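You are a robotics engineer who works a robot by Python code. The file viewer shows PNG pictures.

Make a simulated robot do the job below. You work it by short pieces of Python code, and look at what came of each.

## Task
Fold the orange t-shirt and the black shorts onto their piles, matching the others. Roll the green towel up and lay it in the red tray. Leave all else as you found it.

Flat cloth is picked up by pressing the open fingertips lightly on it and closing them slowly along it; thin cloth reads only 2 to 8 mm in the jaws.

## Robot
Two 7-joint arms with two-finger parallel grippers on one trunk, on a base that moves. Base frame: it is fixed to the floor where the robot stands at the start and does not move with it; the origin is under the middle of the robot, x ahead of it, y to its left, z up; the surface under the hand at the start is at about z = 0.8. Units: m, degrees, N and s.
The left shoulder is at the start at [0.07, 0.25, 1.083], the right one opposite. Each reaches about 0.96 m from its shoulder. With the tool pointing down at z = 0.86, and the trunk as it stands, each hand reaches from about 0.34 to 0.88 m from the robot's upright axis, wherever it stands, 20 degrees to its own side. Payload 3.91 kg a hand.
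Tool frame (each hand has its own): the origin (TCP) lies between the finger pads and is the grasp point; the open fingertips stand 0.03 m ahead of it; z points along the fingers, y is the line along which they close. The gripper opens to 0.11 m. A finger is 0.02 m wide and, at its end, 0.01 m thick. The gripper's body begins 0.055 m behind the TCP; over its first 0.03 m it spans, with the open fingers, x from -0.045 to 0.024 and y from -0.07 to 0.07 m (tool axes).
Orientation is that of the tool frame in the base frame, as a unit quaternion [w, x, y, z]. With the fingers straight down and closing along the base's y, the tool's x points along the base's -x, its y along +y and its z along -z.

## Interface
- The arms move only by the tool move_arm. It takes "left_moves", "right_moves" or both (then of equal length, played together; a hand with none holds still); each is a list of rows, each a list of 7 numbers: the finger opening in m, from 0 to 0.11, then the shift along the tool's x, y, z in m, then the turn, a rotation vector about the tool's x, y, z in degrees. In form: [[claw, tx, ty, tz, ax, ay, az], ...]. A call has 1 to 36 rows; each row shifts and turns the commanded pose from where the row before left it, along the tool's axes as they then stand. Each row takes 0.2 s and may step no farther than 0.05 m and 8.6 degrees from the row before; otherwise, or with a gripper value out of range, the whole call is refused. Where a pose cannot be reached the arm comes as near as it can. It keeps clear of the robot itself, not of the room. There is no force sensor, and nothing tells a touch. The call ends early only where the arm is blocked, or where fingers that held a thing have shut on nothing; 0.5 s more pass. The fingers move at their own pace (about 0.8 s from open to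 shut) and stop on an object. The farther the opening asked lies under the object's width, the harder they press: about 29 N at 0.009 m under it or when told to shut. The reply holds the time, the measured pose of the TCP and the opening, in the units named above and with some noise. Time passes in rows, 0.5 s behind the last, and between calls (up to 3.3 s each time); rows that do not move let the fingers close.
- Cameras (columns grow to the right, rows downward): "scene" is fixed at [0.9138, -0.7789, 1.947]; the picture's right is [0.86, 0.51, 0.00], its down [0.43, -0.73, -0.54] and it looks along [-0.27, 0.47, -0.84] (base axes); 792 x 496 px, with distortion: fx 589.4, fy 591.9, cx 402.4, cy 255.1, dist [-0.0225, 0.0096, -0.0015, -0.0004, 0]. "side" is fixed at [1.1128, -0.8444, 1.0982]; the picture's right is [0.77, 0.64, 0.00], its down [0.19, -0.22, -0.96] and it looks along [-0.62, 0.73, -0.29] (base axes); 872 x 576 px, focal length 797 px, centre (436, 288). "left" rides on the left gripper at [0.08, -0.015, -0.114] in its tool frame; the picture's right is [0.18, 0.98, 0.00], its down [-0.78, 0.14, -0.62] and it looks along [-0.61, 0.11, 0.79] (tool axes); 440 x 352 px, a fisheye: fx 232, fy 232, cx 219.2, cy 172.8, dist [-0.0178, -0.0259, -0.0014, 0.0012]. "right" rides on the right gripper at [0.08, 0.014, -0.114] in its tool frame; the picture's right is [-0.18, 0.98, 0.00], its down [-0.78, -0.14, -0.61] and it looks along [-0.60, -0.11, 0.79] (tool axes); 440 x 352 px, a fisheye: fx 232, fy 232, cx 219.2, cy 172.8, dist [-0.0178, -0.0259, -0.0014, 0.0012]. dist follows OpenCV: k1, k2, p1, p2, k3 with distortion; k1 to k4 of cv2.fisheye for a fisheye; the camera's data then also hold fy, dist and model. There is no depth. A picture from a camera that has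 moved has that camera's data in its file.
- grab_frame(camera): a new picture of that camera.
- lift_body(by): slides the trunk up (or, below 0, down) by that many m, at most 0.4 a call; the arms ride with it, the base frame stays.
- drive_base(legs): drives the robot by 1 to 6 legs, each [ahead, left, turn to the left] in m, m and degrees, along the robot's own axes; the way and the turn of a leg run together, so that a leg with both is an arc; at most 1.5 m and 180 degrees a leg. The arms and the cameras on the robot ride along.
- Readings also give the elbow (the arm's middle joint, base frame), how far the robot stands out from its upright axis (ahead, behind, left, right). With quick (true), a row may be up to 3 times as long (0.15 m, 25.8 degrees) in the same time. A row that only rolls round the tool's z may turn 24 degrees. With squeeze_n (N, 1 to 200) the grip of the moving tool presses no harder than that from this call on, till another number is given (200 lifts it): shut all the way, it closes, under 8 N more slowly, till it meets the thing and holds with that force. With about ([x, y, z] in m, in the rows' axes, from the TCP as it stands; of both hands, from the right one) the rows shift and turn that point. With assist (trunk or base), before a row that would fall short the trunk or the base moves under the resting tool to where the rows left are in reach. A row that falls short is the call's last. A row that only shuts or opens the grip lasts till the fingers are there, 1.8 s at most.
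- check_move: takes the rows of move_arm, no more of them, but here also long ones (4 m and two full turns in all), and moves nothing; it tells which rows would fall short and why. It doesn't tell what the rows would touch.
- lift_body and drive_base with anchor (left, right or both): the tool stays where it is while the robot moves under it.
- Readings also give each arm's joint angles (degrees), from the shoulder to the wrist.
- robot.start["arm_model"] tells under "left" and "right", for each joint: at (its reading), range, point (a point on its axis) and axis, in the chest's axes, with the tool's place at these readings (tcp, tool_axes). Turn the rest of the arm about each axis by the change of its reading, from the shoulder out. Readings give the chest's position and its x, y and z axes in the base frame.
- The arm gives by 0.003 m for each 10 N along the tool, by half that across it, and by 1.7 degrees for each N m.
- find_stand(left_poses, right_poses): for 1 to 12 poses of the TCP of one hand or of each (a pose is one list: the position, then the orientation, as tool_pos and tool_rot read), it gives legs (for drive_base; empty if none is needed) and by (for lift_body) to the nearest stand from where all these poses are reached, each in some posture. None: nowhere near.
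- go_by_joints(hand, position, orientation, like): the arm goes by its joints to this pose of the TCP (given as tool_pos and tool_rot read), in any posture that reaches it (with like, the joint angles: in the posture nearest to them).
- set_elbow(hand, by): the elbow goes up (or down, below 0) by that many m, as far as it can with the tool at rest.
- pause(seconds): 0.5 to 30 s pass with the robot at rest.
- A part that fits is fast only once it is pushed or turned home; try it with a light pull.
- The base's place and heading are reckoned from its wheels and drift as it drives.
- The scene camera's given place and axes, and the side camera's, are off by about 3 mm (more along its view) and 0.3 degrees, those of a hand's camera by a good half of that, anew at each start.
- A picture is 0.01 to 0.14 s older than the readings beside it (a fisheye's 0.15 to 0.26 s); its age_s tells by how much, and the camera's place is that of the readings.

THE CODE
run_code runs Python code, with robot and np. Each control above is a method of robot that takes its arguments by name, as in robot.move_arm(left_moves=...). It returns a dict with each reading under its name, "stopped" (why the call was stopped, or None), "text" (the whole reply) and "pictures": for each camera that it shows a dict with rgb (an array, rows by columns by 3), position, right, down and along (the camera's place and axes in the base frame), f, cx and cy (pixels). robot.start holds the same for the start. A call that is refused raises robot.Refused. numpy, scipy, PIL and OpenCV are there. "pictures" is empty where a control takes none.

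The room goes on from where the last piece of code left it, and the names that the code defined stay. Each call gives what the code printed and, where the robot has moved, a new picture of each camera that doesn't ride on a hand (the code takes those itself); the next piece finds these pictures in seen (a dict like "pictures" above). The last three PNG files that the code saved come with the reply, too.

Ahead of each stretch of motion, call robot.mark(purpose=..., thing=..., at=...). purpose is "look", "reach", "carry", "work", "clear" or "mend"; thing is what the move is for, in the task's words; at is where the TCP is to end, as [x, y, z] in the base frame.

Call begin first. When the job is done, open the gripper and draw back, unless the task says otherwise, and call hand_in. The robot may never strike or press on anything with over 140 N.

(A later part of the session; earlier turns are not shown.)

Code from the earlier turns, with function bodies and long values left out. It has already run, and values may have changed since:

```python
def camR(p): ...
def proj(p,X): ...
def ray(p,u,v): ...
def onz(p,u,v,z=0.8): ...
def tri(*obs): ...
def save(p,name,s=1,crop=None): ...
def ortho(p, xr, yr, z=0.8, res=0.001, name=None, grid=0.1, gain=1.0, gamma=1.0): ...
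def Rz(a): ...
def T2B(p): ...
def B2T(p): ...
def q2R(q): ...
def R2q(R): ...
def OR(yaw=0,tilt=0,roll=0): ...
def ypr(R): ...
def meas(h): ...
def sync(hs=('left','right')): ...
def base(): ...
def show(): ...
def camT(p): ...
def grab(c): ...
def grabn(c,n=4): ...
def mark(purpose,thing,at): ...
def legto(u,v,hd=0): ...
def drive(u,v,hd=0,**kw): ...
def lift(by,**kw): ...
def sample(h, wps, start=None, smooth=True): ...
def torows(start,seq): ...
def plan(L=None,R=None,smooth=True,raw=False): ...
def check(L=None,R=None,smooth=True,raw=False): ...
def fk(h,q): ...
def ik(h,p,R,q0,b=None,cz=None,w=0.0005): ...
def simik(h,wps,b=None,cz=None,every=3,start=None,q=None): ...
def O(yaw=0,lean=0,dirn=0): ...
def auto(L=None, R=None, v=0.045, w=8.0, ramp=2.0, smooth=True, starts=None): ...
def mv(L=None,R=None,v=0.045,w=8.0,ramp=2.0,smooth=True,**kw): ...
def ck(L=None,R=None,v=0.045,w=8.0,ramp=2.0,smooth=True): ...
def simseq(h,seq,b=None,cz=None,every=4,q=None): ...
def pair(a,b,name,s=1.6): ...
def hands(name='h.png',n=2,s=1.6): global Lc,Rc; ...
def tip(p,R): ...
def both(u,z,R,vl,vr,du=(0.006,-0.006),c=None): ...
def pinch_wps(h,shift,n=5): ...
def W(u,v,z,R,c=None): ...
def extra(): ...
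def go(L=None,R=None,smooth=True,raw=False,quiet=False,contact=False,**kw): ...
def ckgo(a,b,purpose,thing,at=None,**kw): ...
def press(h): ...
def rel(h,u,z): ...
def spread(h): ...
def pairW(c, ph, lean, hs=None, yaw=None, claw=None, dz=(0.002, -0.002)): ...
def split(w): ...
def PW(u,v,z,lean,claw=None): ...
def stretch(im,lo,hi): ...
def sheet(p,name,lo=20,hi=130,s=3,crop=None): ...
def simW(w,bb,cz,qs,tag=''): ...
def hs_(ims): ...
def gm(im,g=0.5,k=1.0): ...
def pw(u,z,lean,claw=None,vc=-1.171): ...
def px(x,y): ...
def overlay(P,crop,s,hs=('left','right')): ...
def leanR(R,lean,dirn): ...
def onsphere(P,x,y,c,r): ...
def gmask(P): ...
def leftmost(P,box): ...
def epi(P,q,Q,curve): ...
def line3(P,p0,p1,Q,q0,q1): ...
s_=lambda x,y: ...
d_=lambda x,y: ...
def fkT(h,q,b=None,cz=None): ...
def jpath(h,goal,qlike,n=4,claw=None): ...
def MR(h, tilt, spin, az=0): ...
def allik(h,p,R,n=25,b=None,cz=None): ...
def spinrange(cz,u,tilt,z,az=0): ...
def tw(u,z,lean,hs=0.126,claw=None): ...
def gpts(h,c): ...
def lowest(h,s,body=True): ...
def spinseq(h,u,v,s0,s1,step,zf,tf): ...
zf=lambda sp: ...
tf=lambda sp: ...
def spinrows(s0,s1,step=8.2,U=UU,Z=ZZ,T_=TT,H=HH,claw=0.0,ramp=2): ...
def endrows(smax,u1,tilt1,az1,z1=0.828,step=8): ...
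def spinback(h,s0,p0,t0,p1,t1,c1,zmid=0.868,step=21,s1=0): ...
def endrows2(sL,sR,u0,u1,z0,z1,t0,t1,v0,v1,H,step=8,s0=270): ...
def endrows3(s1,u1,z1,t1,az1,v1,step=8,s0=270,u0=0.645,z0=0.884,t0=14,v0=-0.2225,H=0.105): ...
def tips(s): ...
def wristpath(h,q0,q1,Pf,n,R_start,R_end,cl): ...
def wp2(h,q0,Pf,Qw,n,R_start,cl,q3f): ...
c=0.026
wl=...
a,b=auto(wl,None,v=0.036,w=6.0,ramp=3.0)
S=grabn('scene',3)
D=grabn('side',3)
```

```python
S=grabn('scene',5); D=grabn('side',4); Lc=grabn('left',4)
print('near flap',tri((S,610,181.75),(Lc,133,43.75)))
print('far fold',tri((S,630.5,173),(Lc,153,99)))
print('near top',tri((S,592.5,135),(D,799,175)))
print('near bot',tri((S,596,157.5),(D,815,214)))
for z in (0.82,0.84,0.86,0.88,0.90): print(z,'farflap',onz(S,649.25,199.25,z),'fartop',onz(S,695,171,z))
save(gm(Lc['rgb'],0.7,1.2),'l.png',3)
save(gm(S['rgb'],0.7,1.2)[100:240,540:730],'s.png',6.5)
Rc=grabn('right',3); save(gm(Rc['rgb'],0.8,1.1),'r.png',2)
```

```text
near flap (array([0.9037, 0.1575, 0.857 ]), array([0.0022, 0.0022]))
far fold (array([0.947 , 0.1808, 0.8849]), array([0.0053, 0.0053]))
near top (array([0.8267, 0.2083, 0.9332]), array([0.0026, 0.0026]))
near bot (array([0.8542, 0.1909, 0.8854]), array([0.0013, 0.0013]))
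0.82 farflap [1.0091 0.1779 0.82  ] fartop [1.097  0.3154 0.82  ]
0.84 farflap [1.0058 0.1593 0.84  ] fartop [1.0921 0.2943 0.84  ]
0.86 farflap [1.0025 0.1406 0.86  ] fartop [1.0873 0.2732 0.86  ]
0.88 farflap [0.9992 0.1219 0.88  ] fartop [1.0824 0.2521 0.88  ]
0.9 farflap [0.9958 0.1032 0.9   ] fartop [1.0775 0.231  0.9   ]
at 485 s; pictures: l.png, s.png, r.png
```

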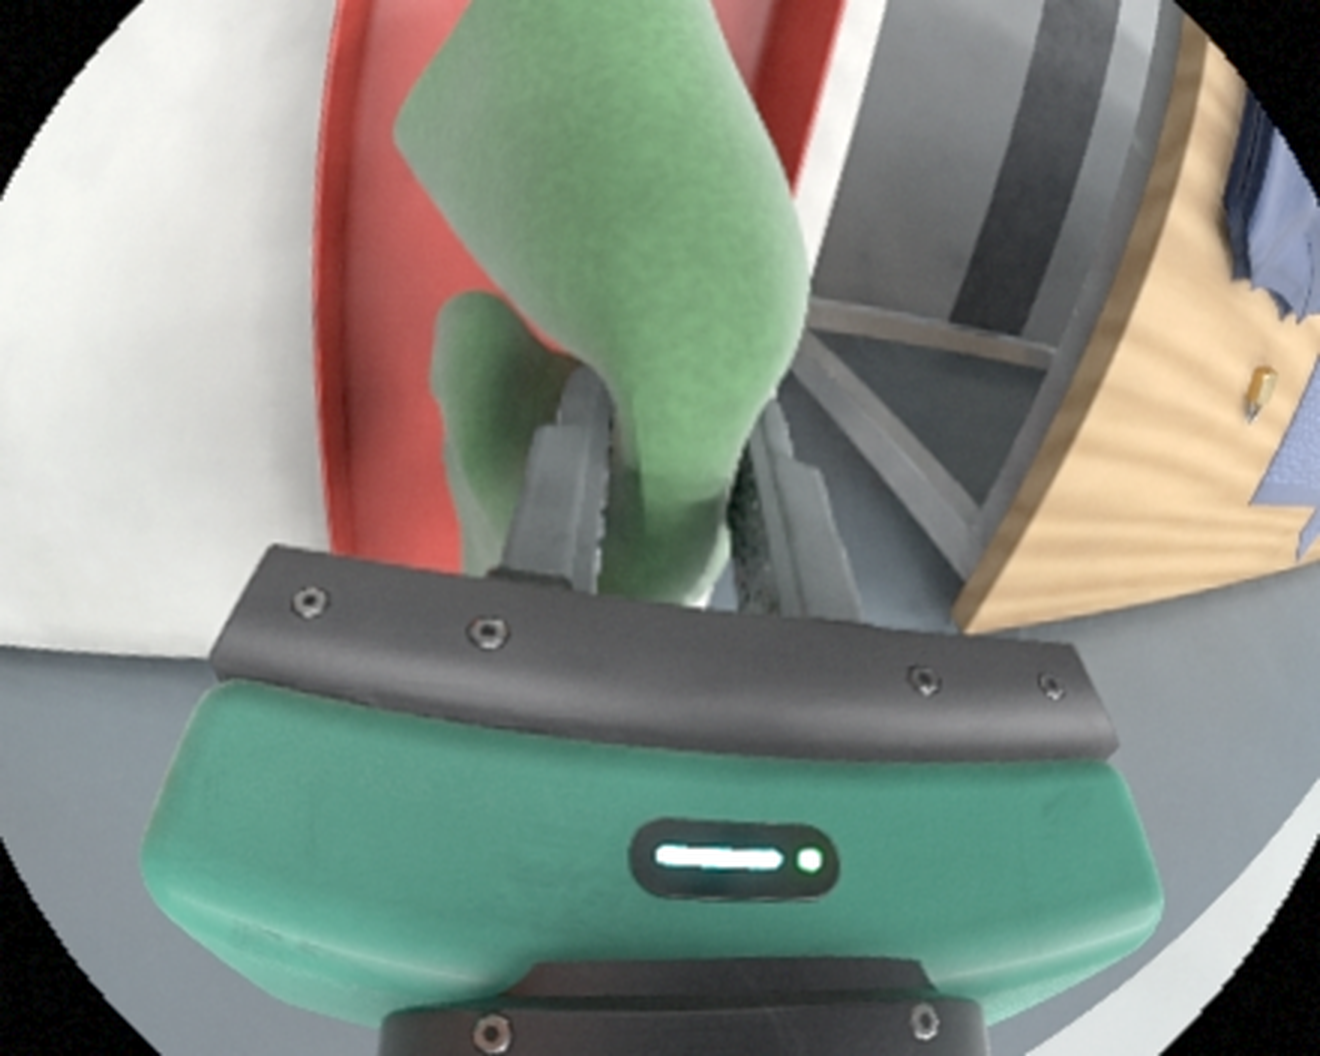

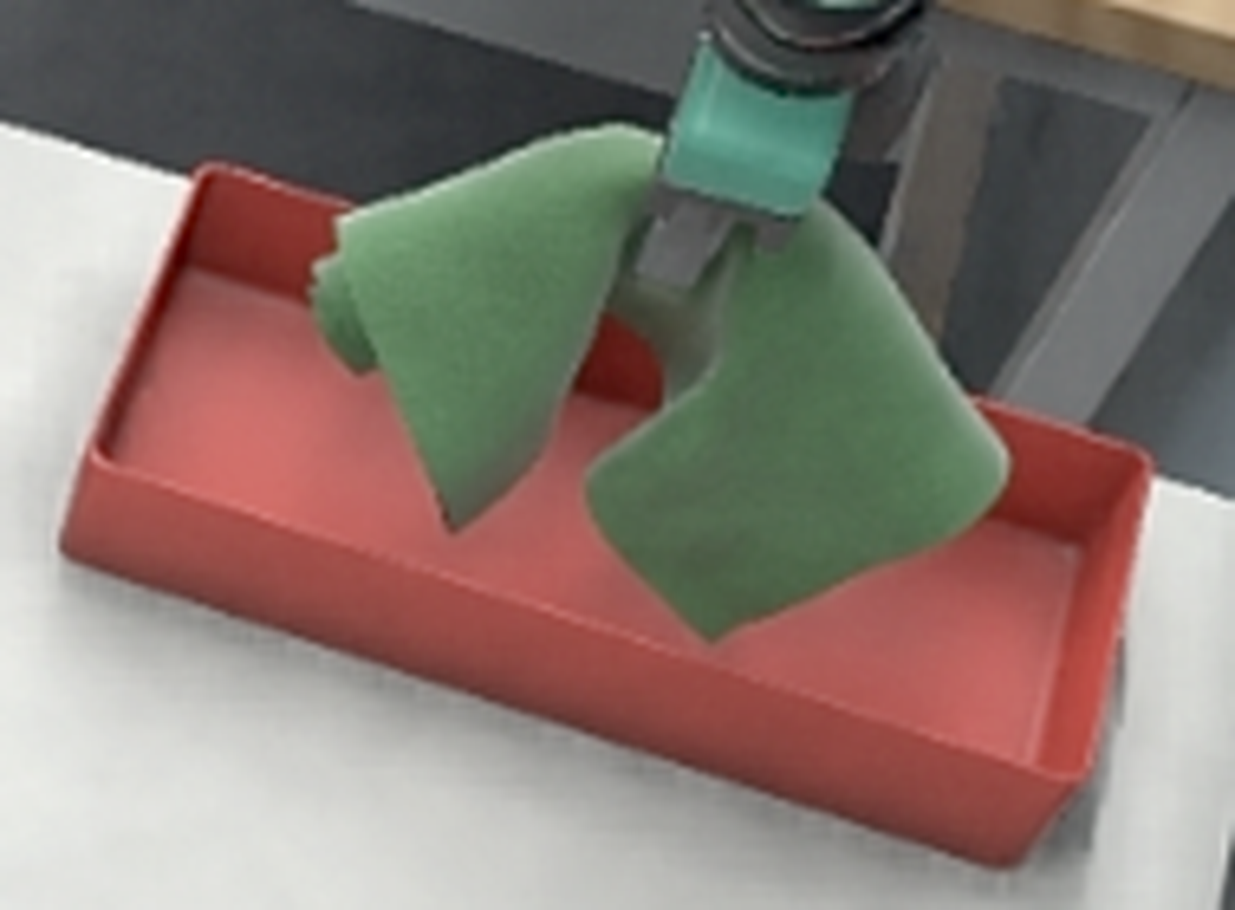

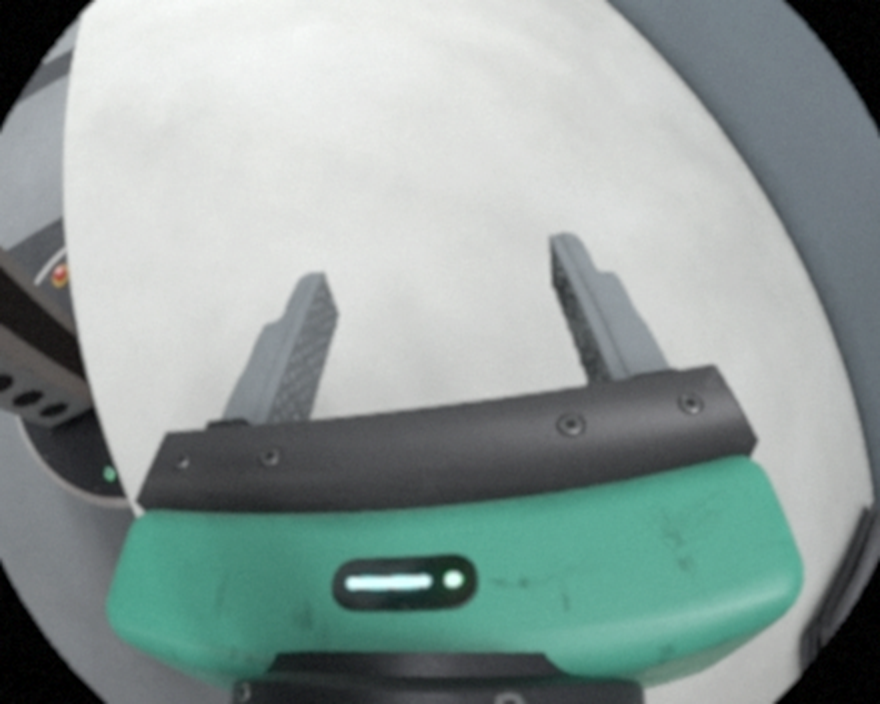

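```python
for px in ((105,93),(110,5),(110,180),(281,3),(266,62)): print(px,onz(Lc,*px,0.86))
for px in ((143,127),(153,185)):
    print(px,[onz(Lc,*px,z) for z in (0.83,0.86)])
c=0.026
Rp=O(0,17,62)
a=sample('left',[(3,)+W(0.949,0.272,0.957,O(0,16,72),c),(2,)+W(0.948,0.283,0.942,Rp,c),(3,)+W(0.948,0.272,0.918,Rp,c),(3,)+W(0.948,0.24,0.903,Rp,c)])
for s in a: print(s[0]+0.03*s[1][:,2])
vn=onz(Lc,105,93,0.86)[1]; vf=onz(Lc,281,3,0.86)[1]
if abs(vn-0.134)<0.008 and abs(vf-0.296)<0.008:
    ckgo(a,None,'carry','green towel roll')
    Lc=grabn('left',3); S=grabn('scene',4)
    save(gm(Lc['rgb'],0.7,1.2),'l.png',3)
    save(gm(S['rgb'],0.7,1.2)[100:240,540:730],'s.png',6.5)
```

```text
(105, 93) [0.9541 0.1298 0.86  ]
(110, 5) [0.8582 0.1294 0.86  ]
(110, 180) [1.0736 0.1266 0.86  ]
(281, 3) [0.8313 0.3033 0.86  ]
(266, 62) [0.9063 0.3026 0.86  ]
(143, 127) [array([1.0118, 0.1724, 0.83  ]), array([0.9961, 0.1728, 0.86  ])]
(153, 185) [array([1.1111, 0.1866, 0.83  ]), array([1.0844, 0.1855, 0.86  ])]
[0.9502 0.2466 0.9638]
[0.9496 0.2616 0.9609]
[0.949 0.272 0.957]
[0.9482 0.2795 0.9504]
[0.948 0.283 0.942]
[0.948  0.2814 0.9337]
[0.948  0.2773 0.9252]
[0.948 0.272 0.918]
[0.948  0.2644 0.9122]
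[0.948  0.2534 0.9071]
[0.948 0.24  0.903]
left [0.9438 0.2309 0.9302] [-1.3  7.6 15.1] open 0.0265 | d [-0.  -1.3 -1.5] | q [85.5, 47.7, -117.9, 78.4, 74.1, -61.3, 40.9] elb [0.63 0.33 1.3 ]
right [ 0.5624 -0.5386  0.9563] [-83.6 -47.3  38.4] open 0.077 | d [-1.1  0.6  0.3] | q [58.7, 96.2, -123.8, 129.3, 56.4, 16.0, 135.9] elb [ 0.31 -0.85  1.34]
t 487.8 base [ 0.274 -0.198 -0.7  ] chest z 1.3362 stopped None
at 489 s; pictures: scene, side, l.png, s.png
```

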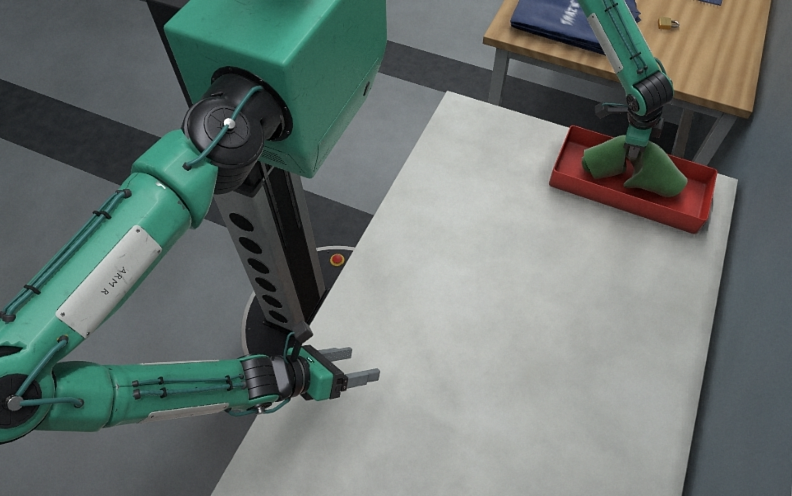

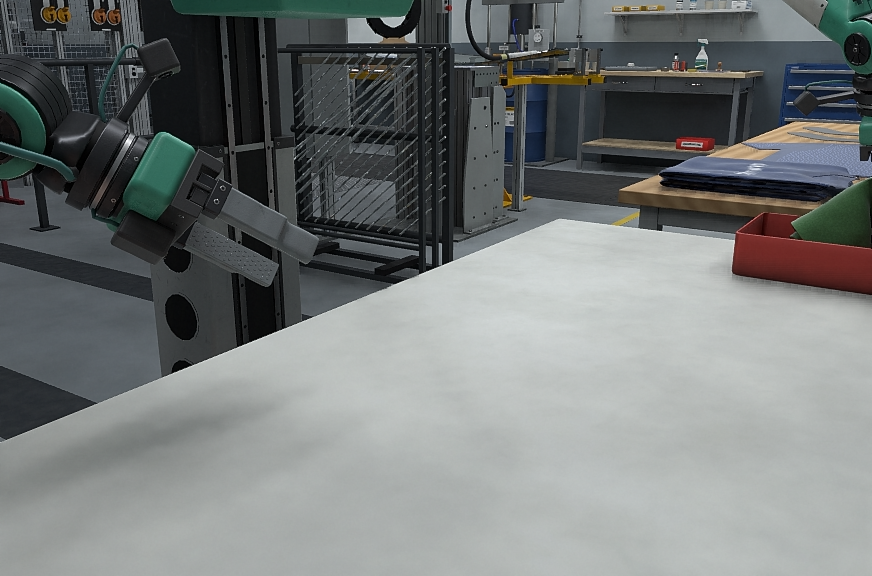

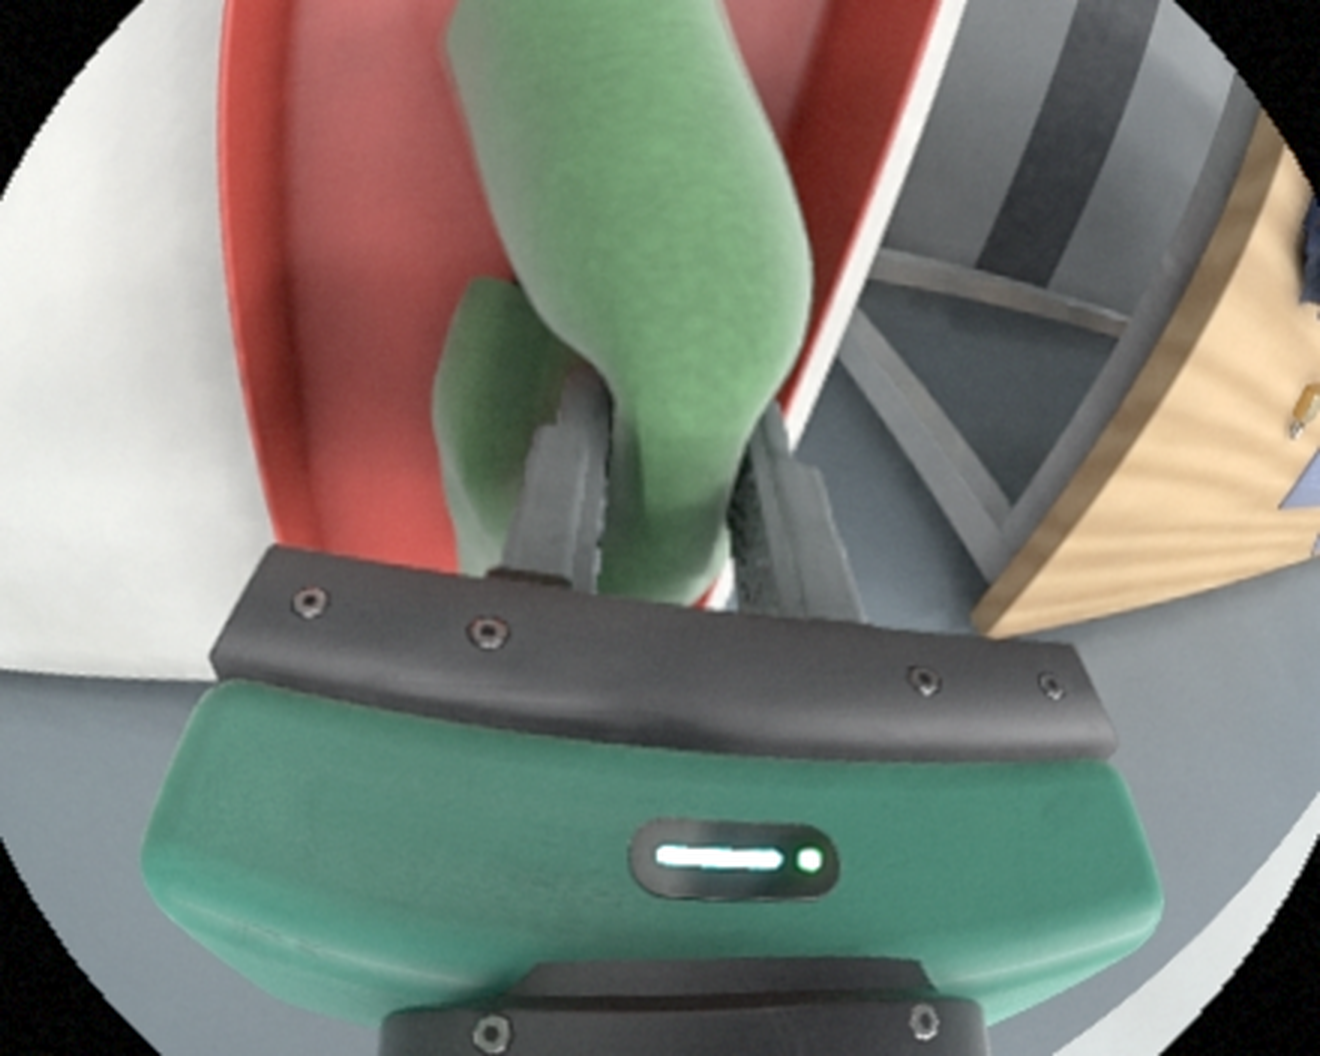

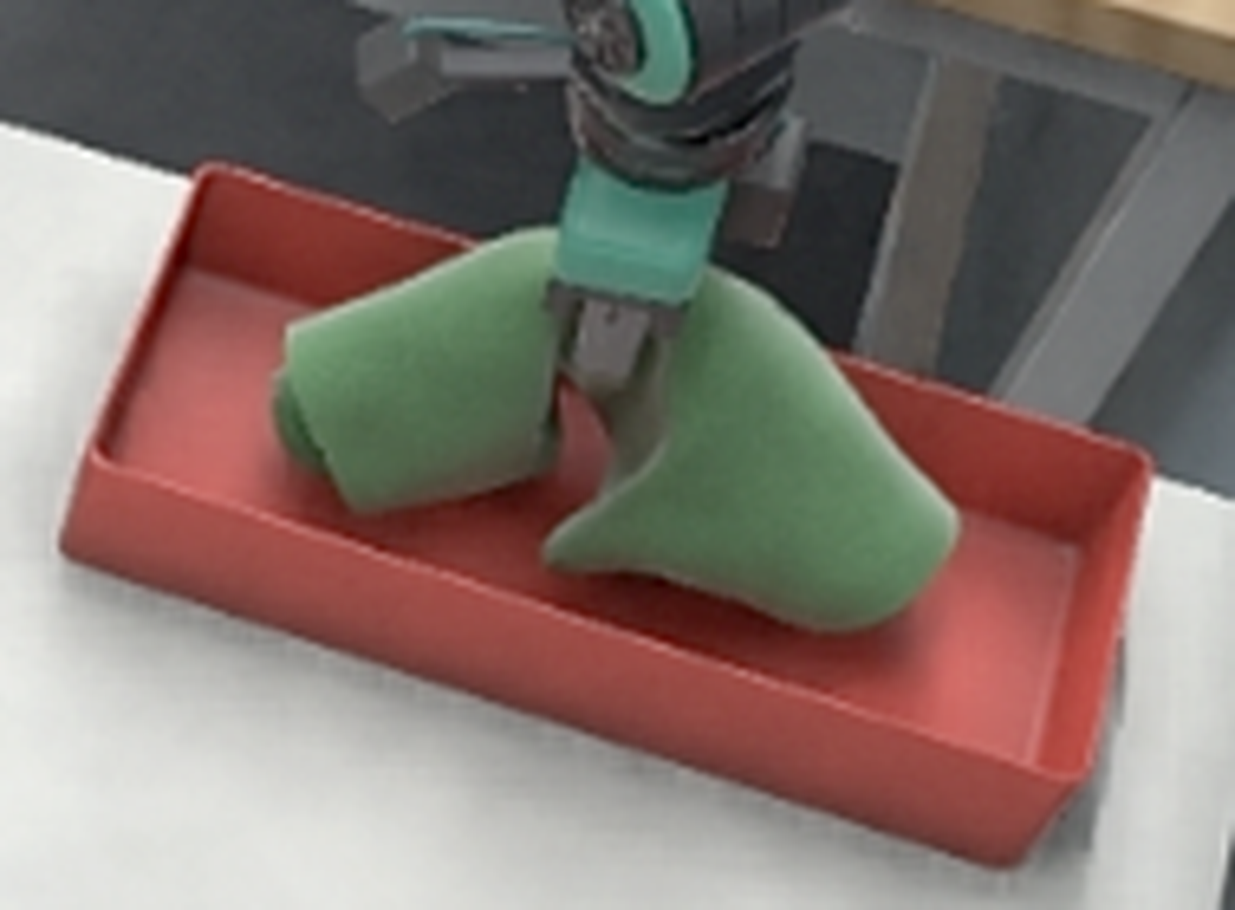

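```python
a=sample('left',[(3,)+W(0.949,0.210,0.885,O(0,16,68),c),(3,)+W(0.950,0.190,0.862,O(0,14,78),c)])
ckgo(a,None,'carry','green towel roll')
Lc=grabn('left',3); S=grabn('scene',4)
save(gm(Lc['rgb'],0.7,1.2),'l.png',3)
save(gm(S['rgb'],0.7,1.2)[100:240,540:730],'s.png',6.5)
```

```text
left [0.9473 0.1814 0.889 ] [-0.5  2.5 13.7] open 0.0265 | d [-1.2 -1.5 -2.1] | q [81.2, 40.0, -117.3, 71.8, 79.4, -62.6, 40.3] elb [0.67 0.29 1.28]
right [ 0.5624 -0.5388  0.9563] [-83.6 -47.4  38.3] open 0.077 | d [-1.1  0.4  0.3] | q [58.6, 96.4, -123.7, 129.4, 56.2, 15.9, 136.1] elb [ 0.31 -0.85  1.34]
t 490.4 base [ 0.274 -0.198 -0.7  ] chest z 1.3353 stopped None
at 490 s; pictures: scene, side, l.png, s.png
```

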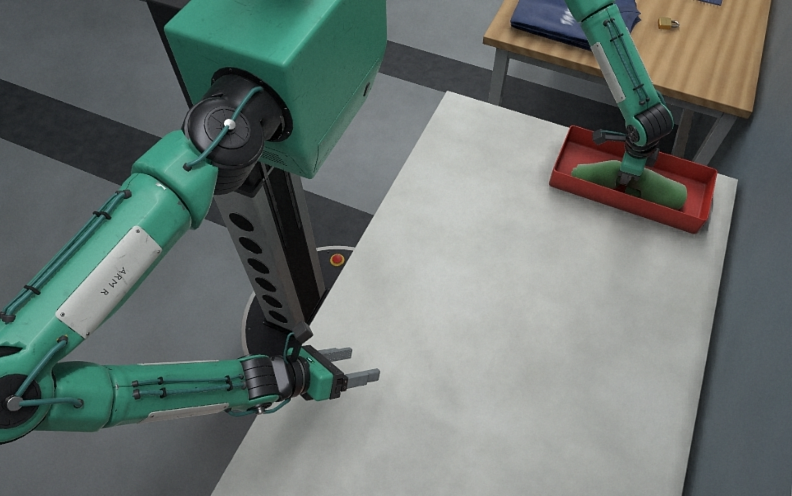

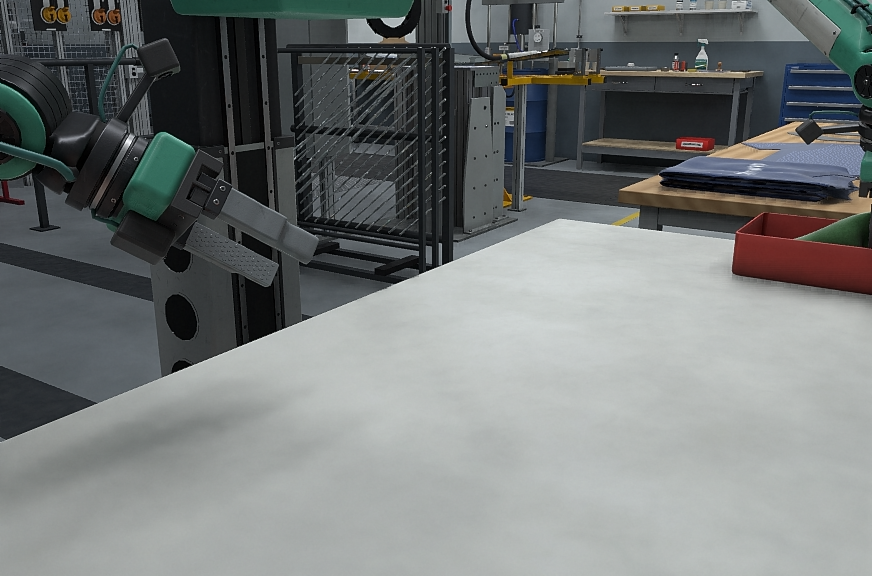

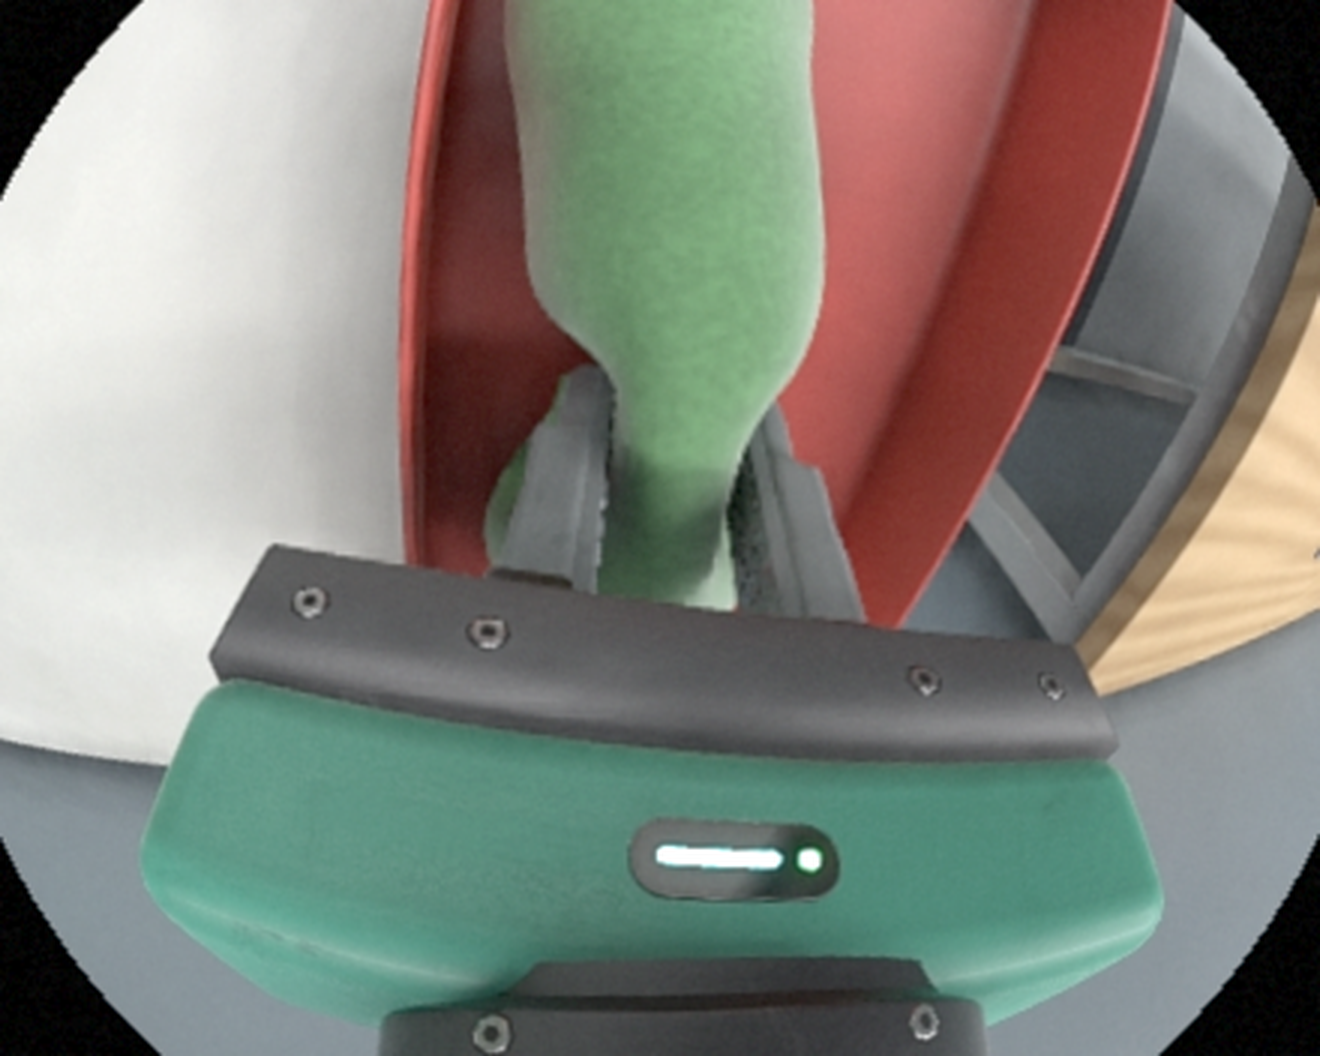

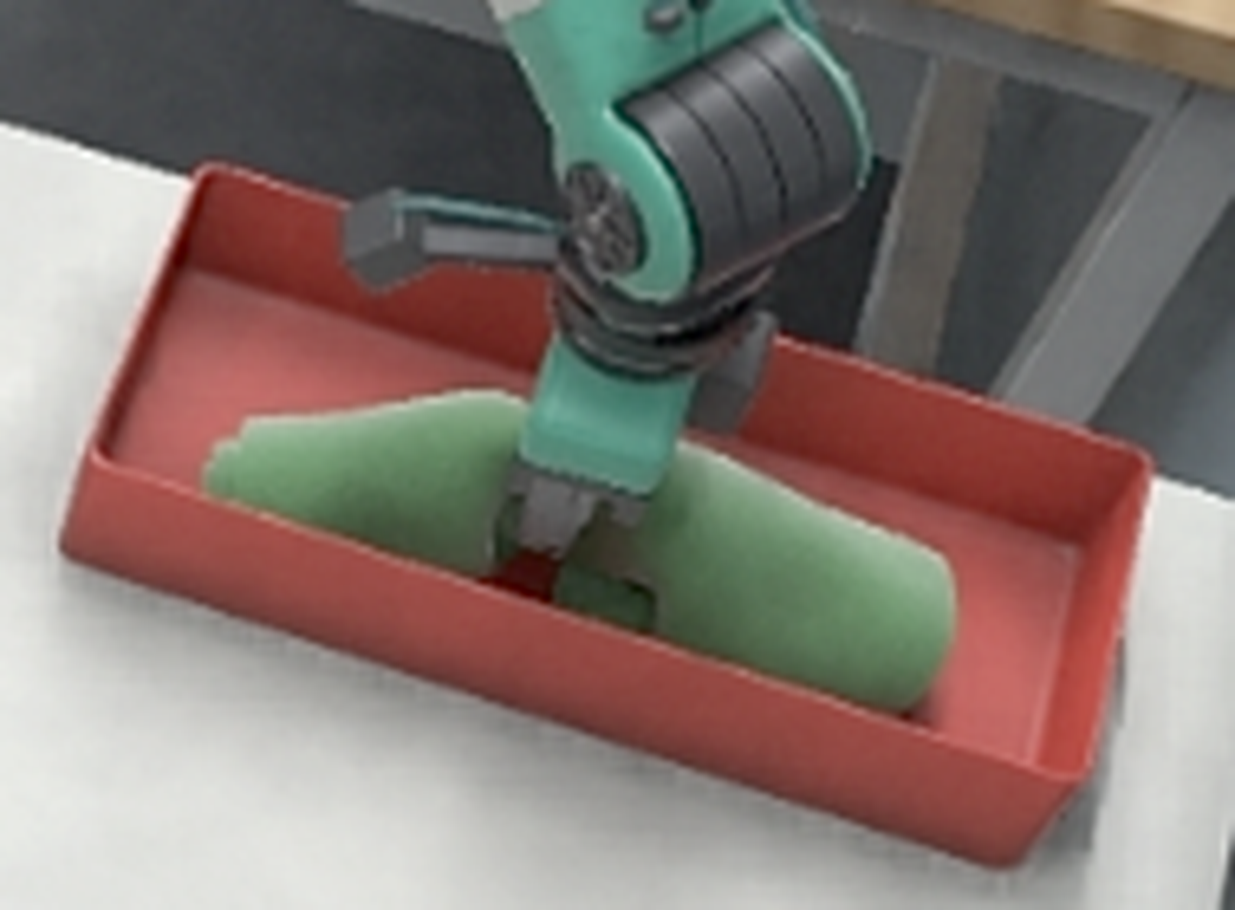

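```python
a=sample('left',[(3,)+W(0.951,0.185,0.842,O(0,12,86),c),(3,)+W(0.951,0.187,0.826,O(0,7,90),c)])
ckgo(a,None,'carry','green towel roll',contact=True)
Lc=grabn('left',3); S=grabn('scene',4)
save(gm(Lc['rgb'],0.7,1.2),'l.png',3)
save(gm(S['rgb'],0.7,1.2)[100:240,540:730],'s.png',6.5)
```

```text
left [0.9508 0.1813 0.8574] [-0.2 -0.2  7. ] open 0.0267 | d [-0.2 -2.1  1.6] | q [77.1, 38.6, -115.1, 64.1, 88.2, -59.3, 30.7] elb [0.67 0.28 1.25]
right [ 0.5618 -0.539   0.9561] [-83.6 -47.4  38.3] open 0.077 | d [-1.6  0.2  0.1] | q [58.6, 96.5, -123.4, 129.6, 55.8, 15.7, 136.6] elb [ 0.3  -0.85  1.34]
t 492.1 base [ 0.274 -0.198 -0.7  ] chest z 1.3337 stopped None
at 492 s; pictures: scene, side, l.png, s.png
```

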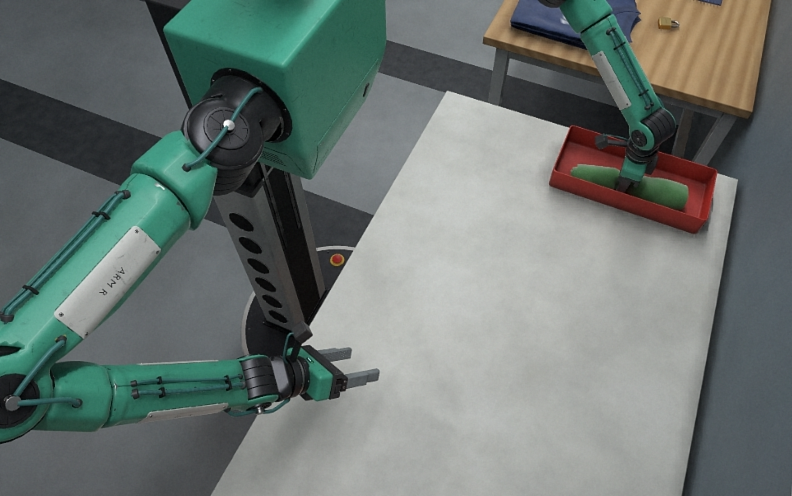

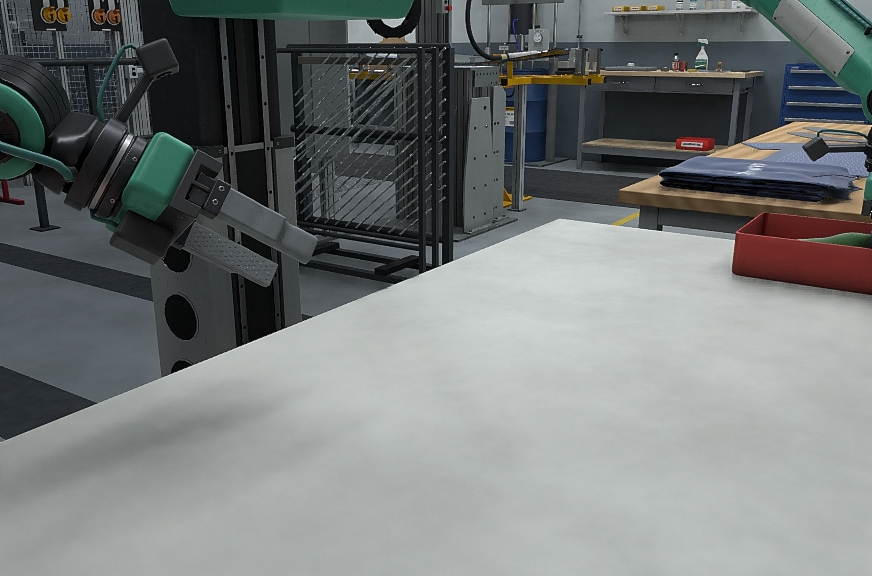

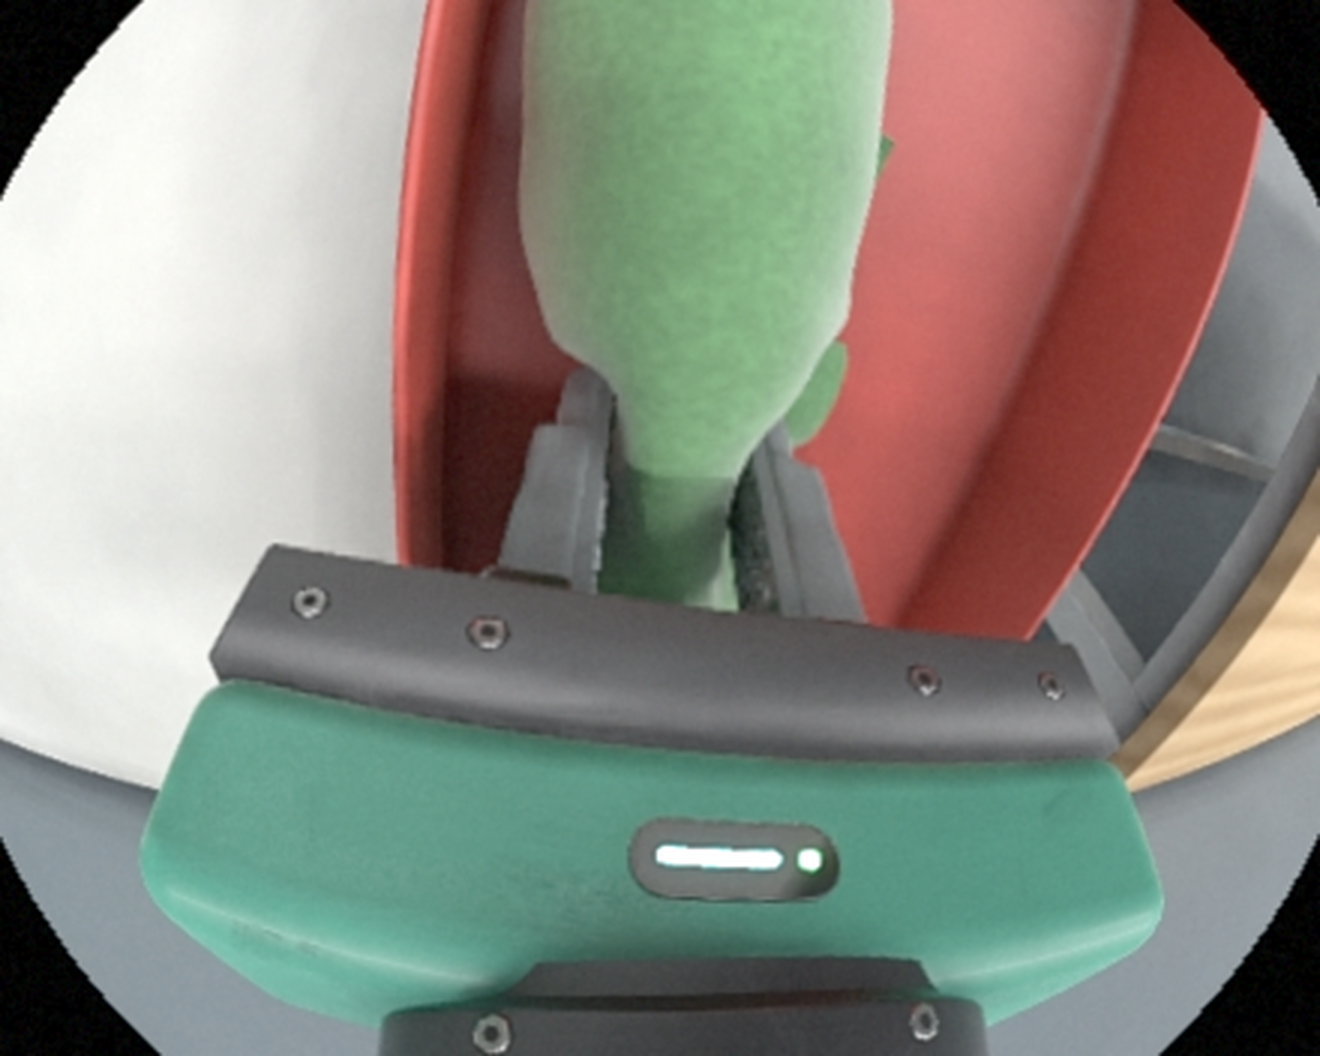

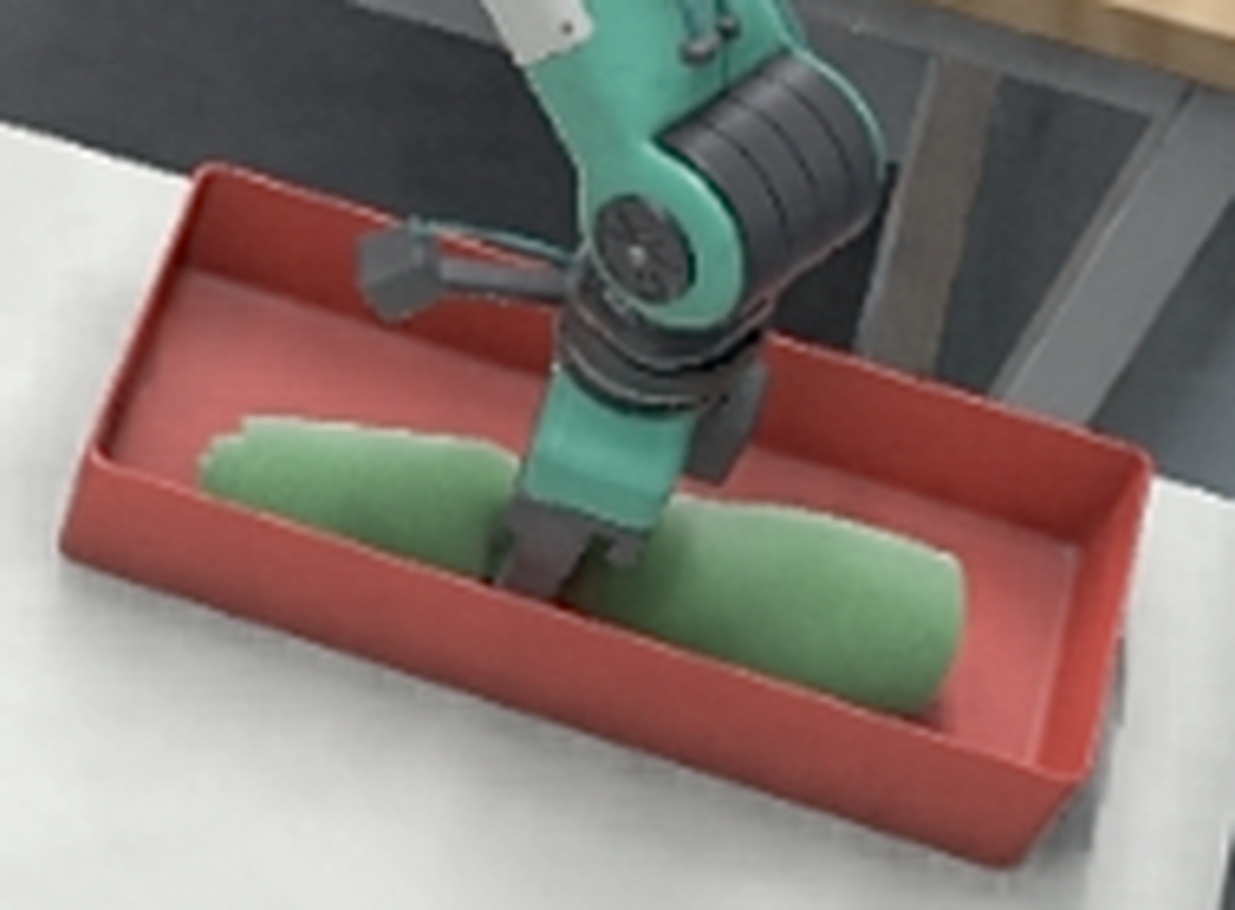

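```python
a=sample('left',[(2,)+W(0.951,0.190,0.828,O(0,3,90),0.040),(4,)+W(0.951,0.196,0.829,O(0,0,90),0.075),(1,)+W(0.951,0.196,0.832,O(0),0.075),
   (3,)+W(0.950,0.196,0.885,O(0),0.075),(2,)+W(0.925,0.198,0.94,O(0),0.08),(3,)+W(0.85,0.205,0.99,O(0),0.085)],smooth=False)
ckgo(a,None,'clear','green towel roll',squeeze_n=200)
Lc=grabn('left',4); S=grabn('scene',4)
save(gm(Lc['rgb'],0.7,1.2),'l.png',3)
save(gm(S['rgb'],0.7,1.2)[100:240,540:730],'s.png',6.5)
ortho(Lc,(0.75,1.16),(0.10,0.33),z=0.83,res=0.0004,grid=0.05,name='o.png',gamma=0.8)
```

```text
left [0.8512 0.2042 1.0186] [ 0.  -0.2  0.2] open 0.0847 | d [ 1.2 -0.8 -1.4] | q [91.8, 62.5, -111.4, 97.7, 88.0, -70.5, 36.3] elb [0.56 0.39 1.34]
right [ 0.5632 -0.5386  0.9561] [-83.7 -47.4  38.3] open 0.077 | d [-0.3  0.7  0.1] | q [58.7, 96.2, -123.8, 129.2, 56.4, 15.9, 136.0] elb [ 0.31 -0.85  1.34]
t 495.6 base [ 0.274 -0.198 -0.7  ] chest z 1.3361 stopped None
at 496 s; pictures: scene, side, l.png, s.png, o.png
```

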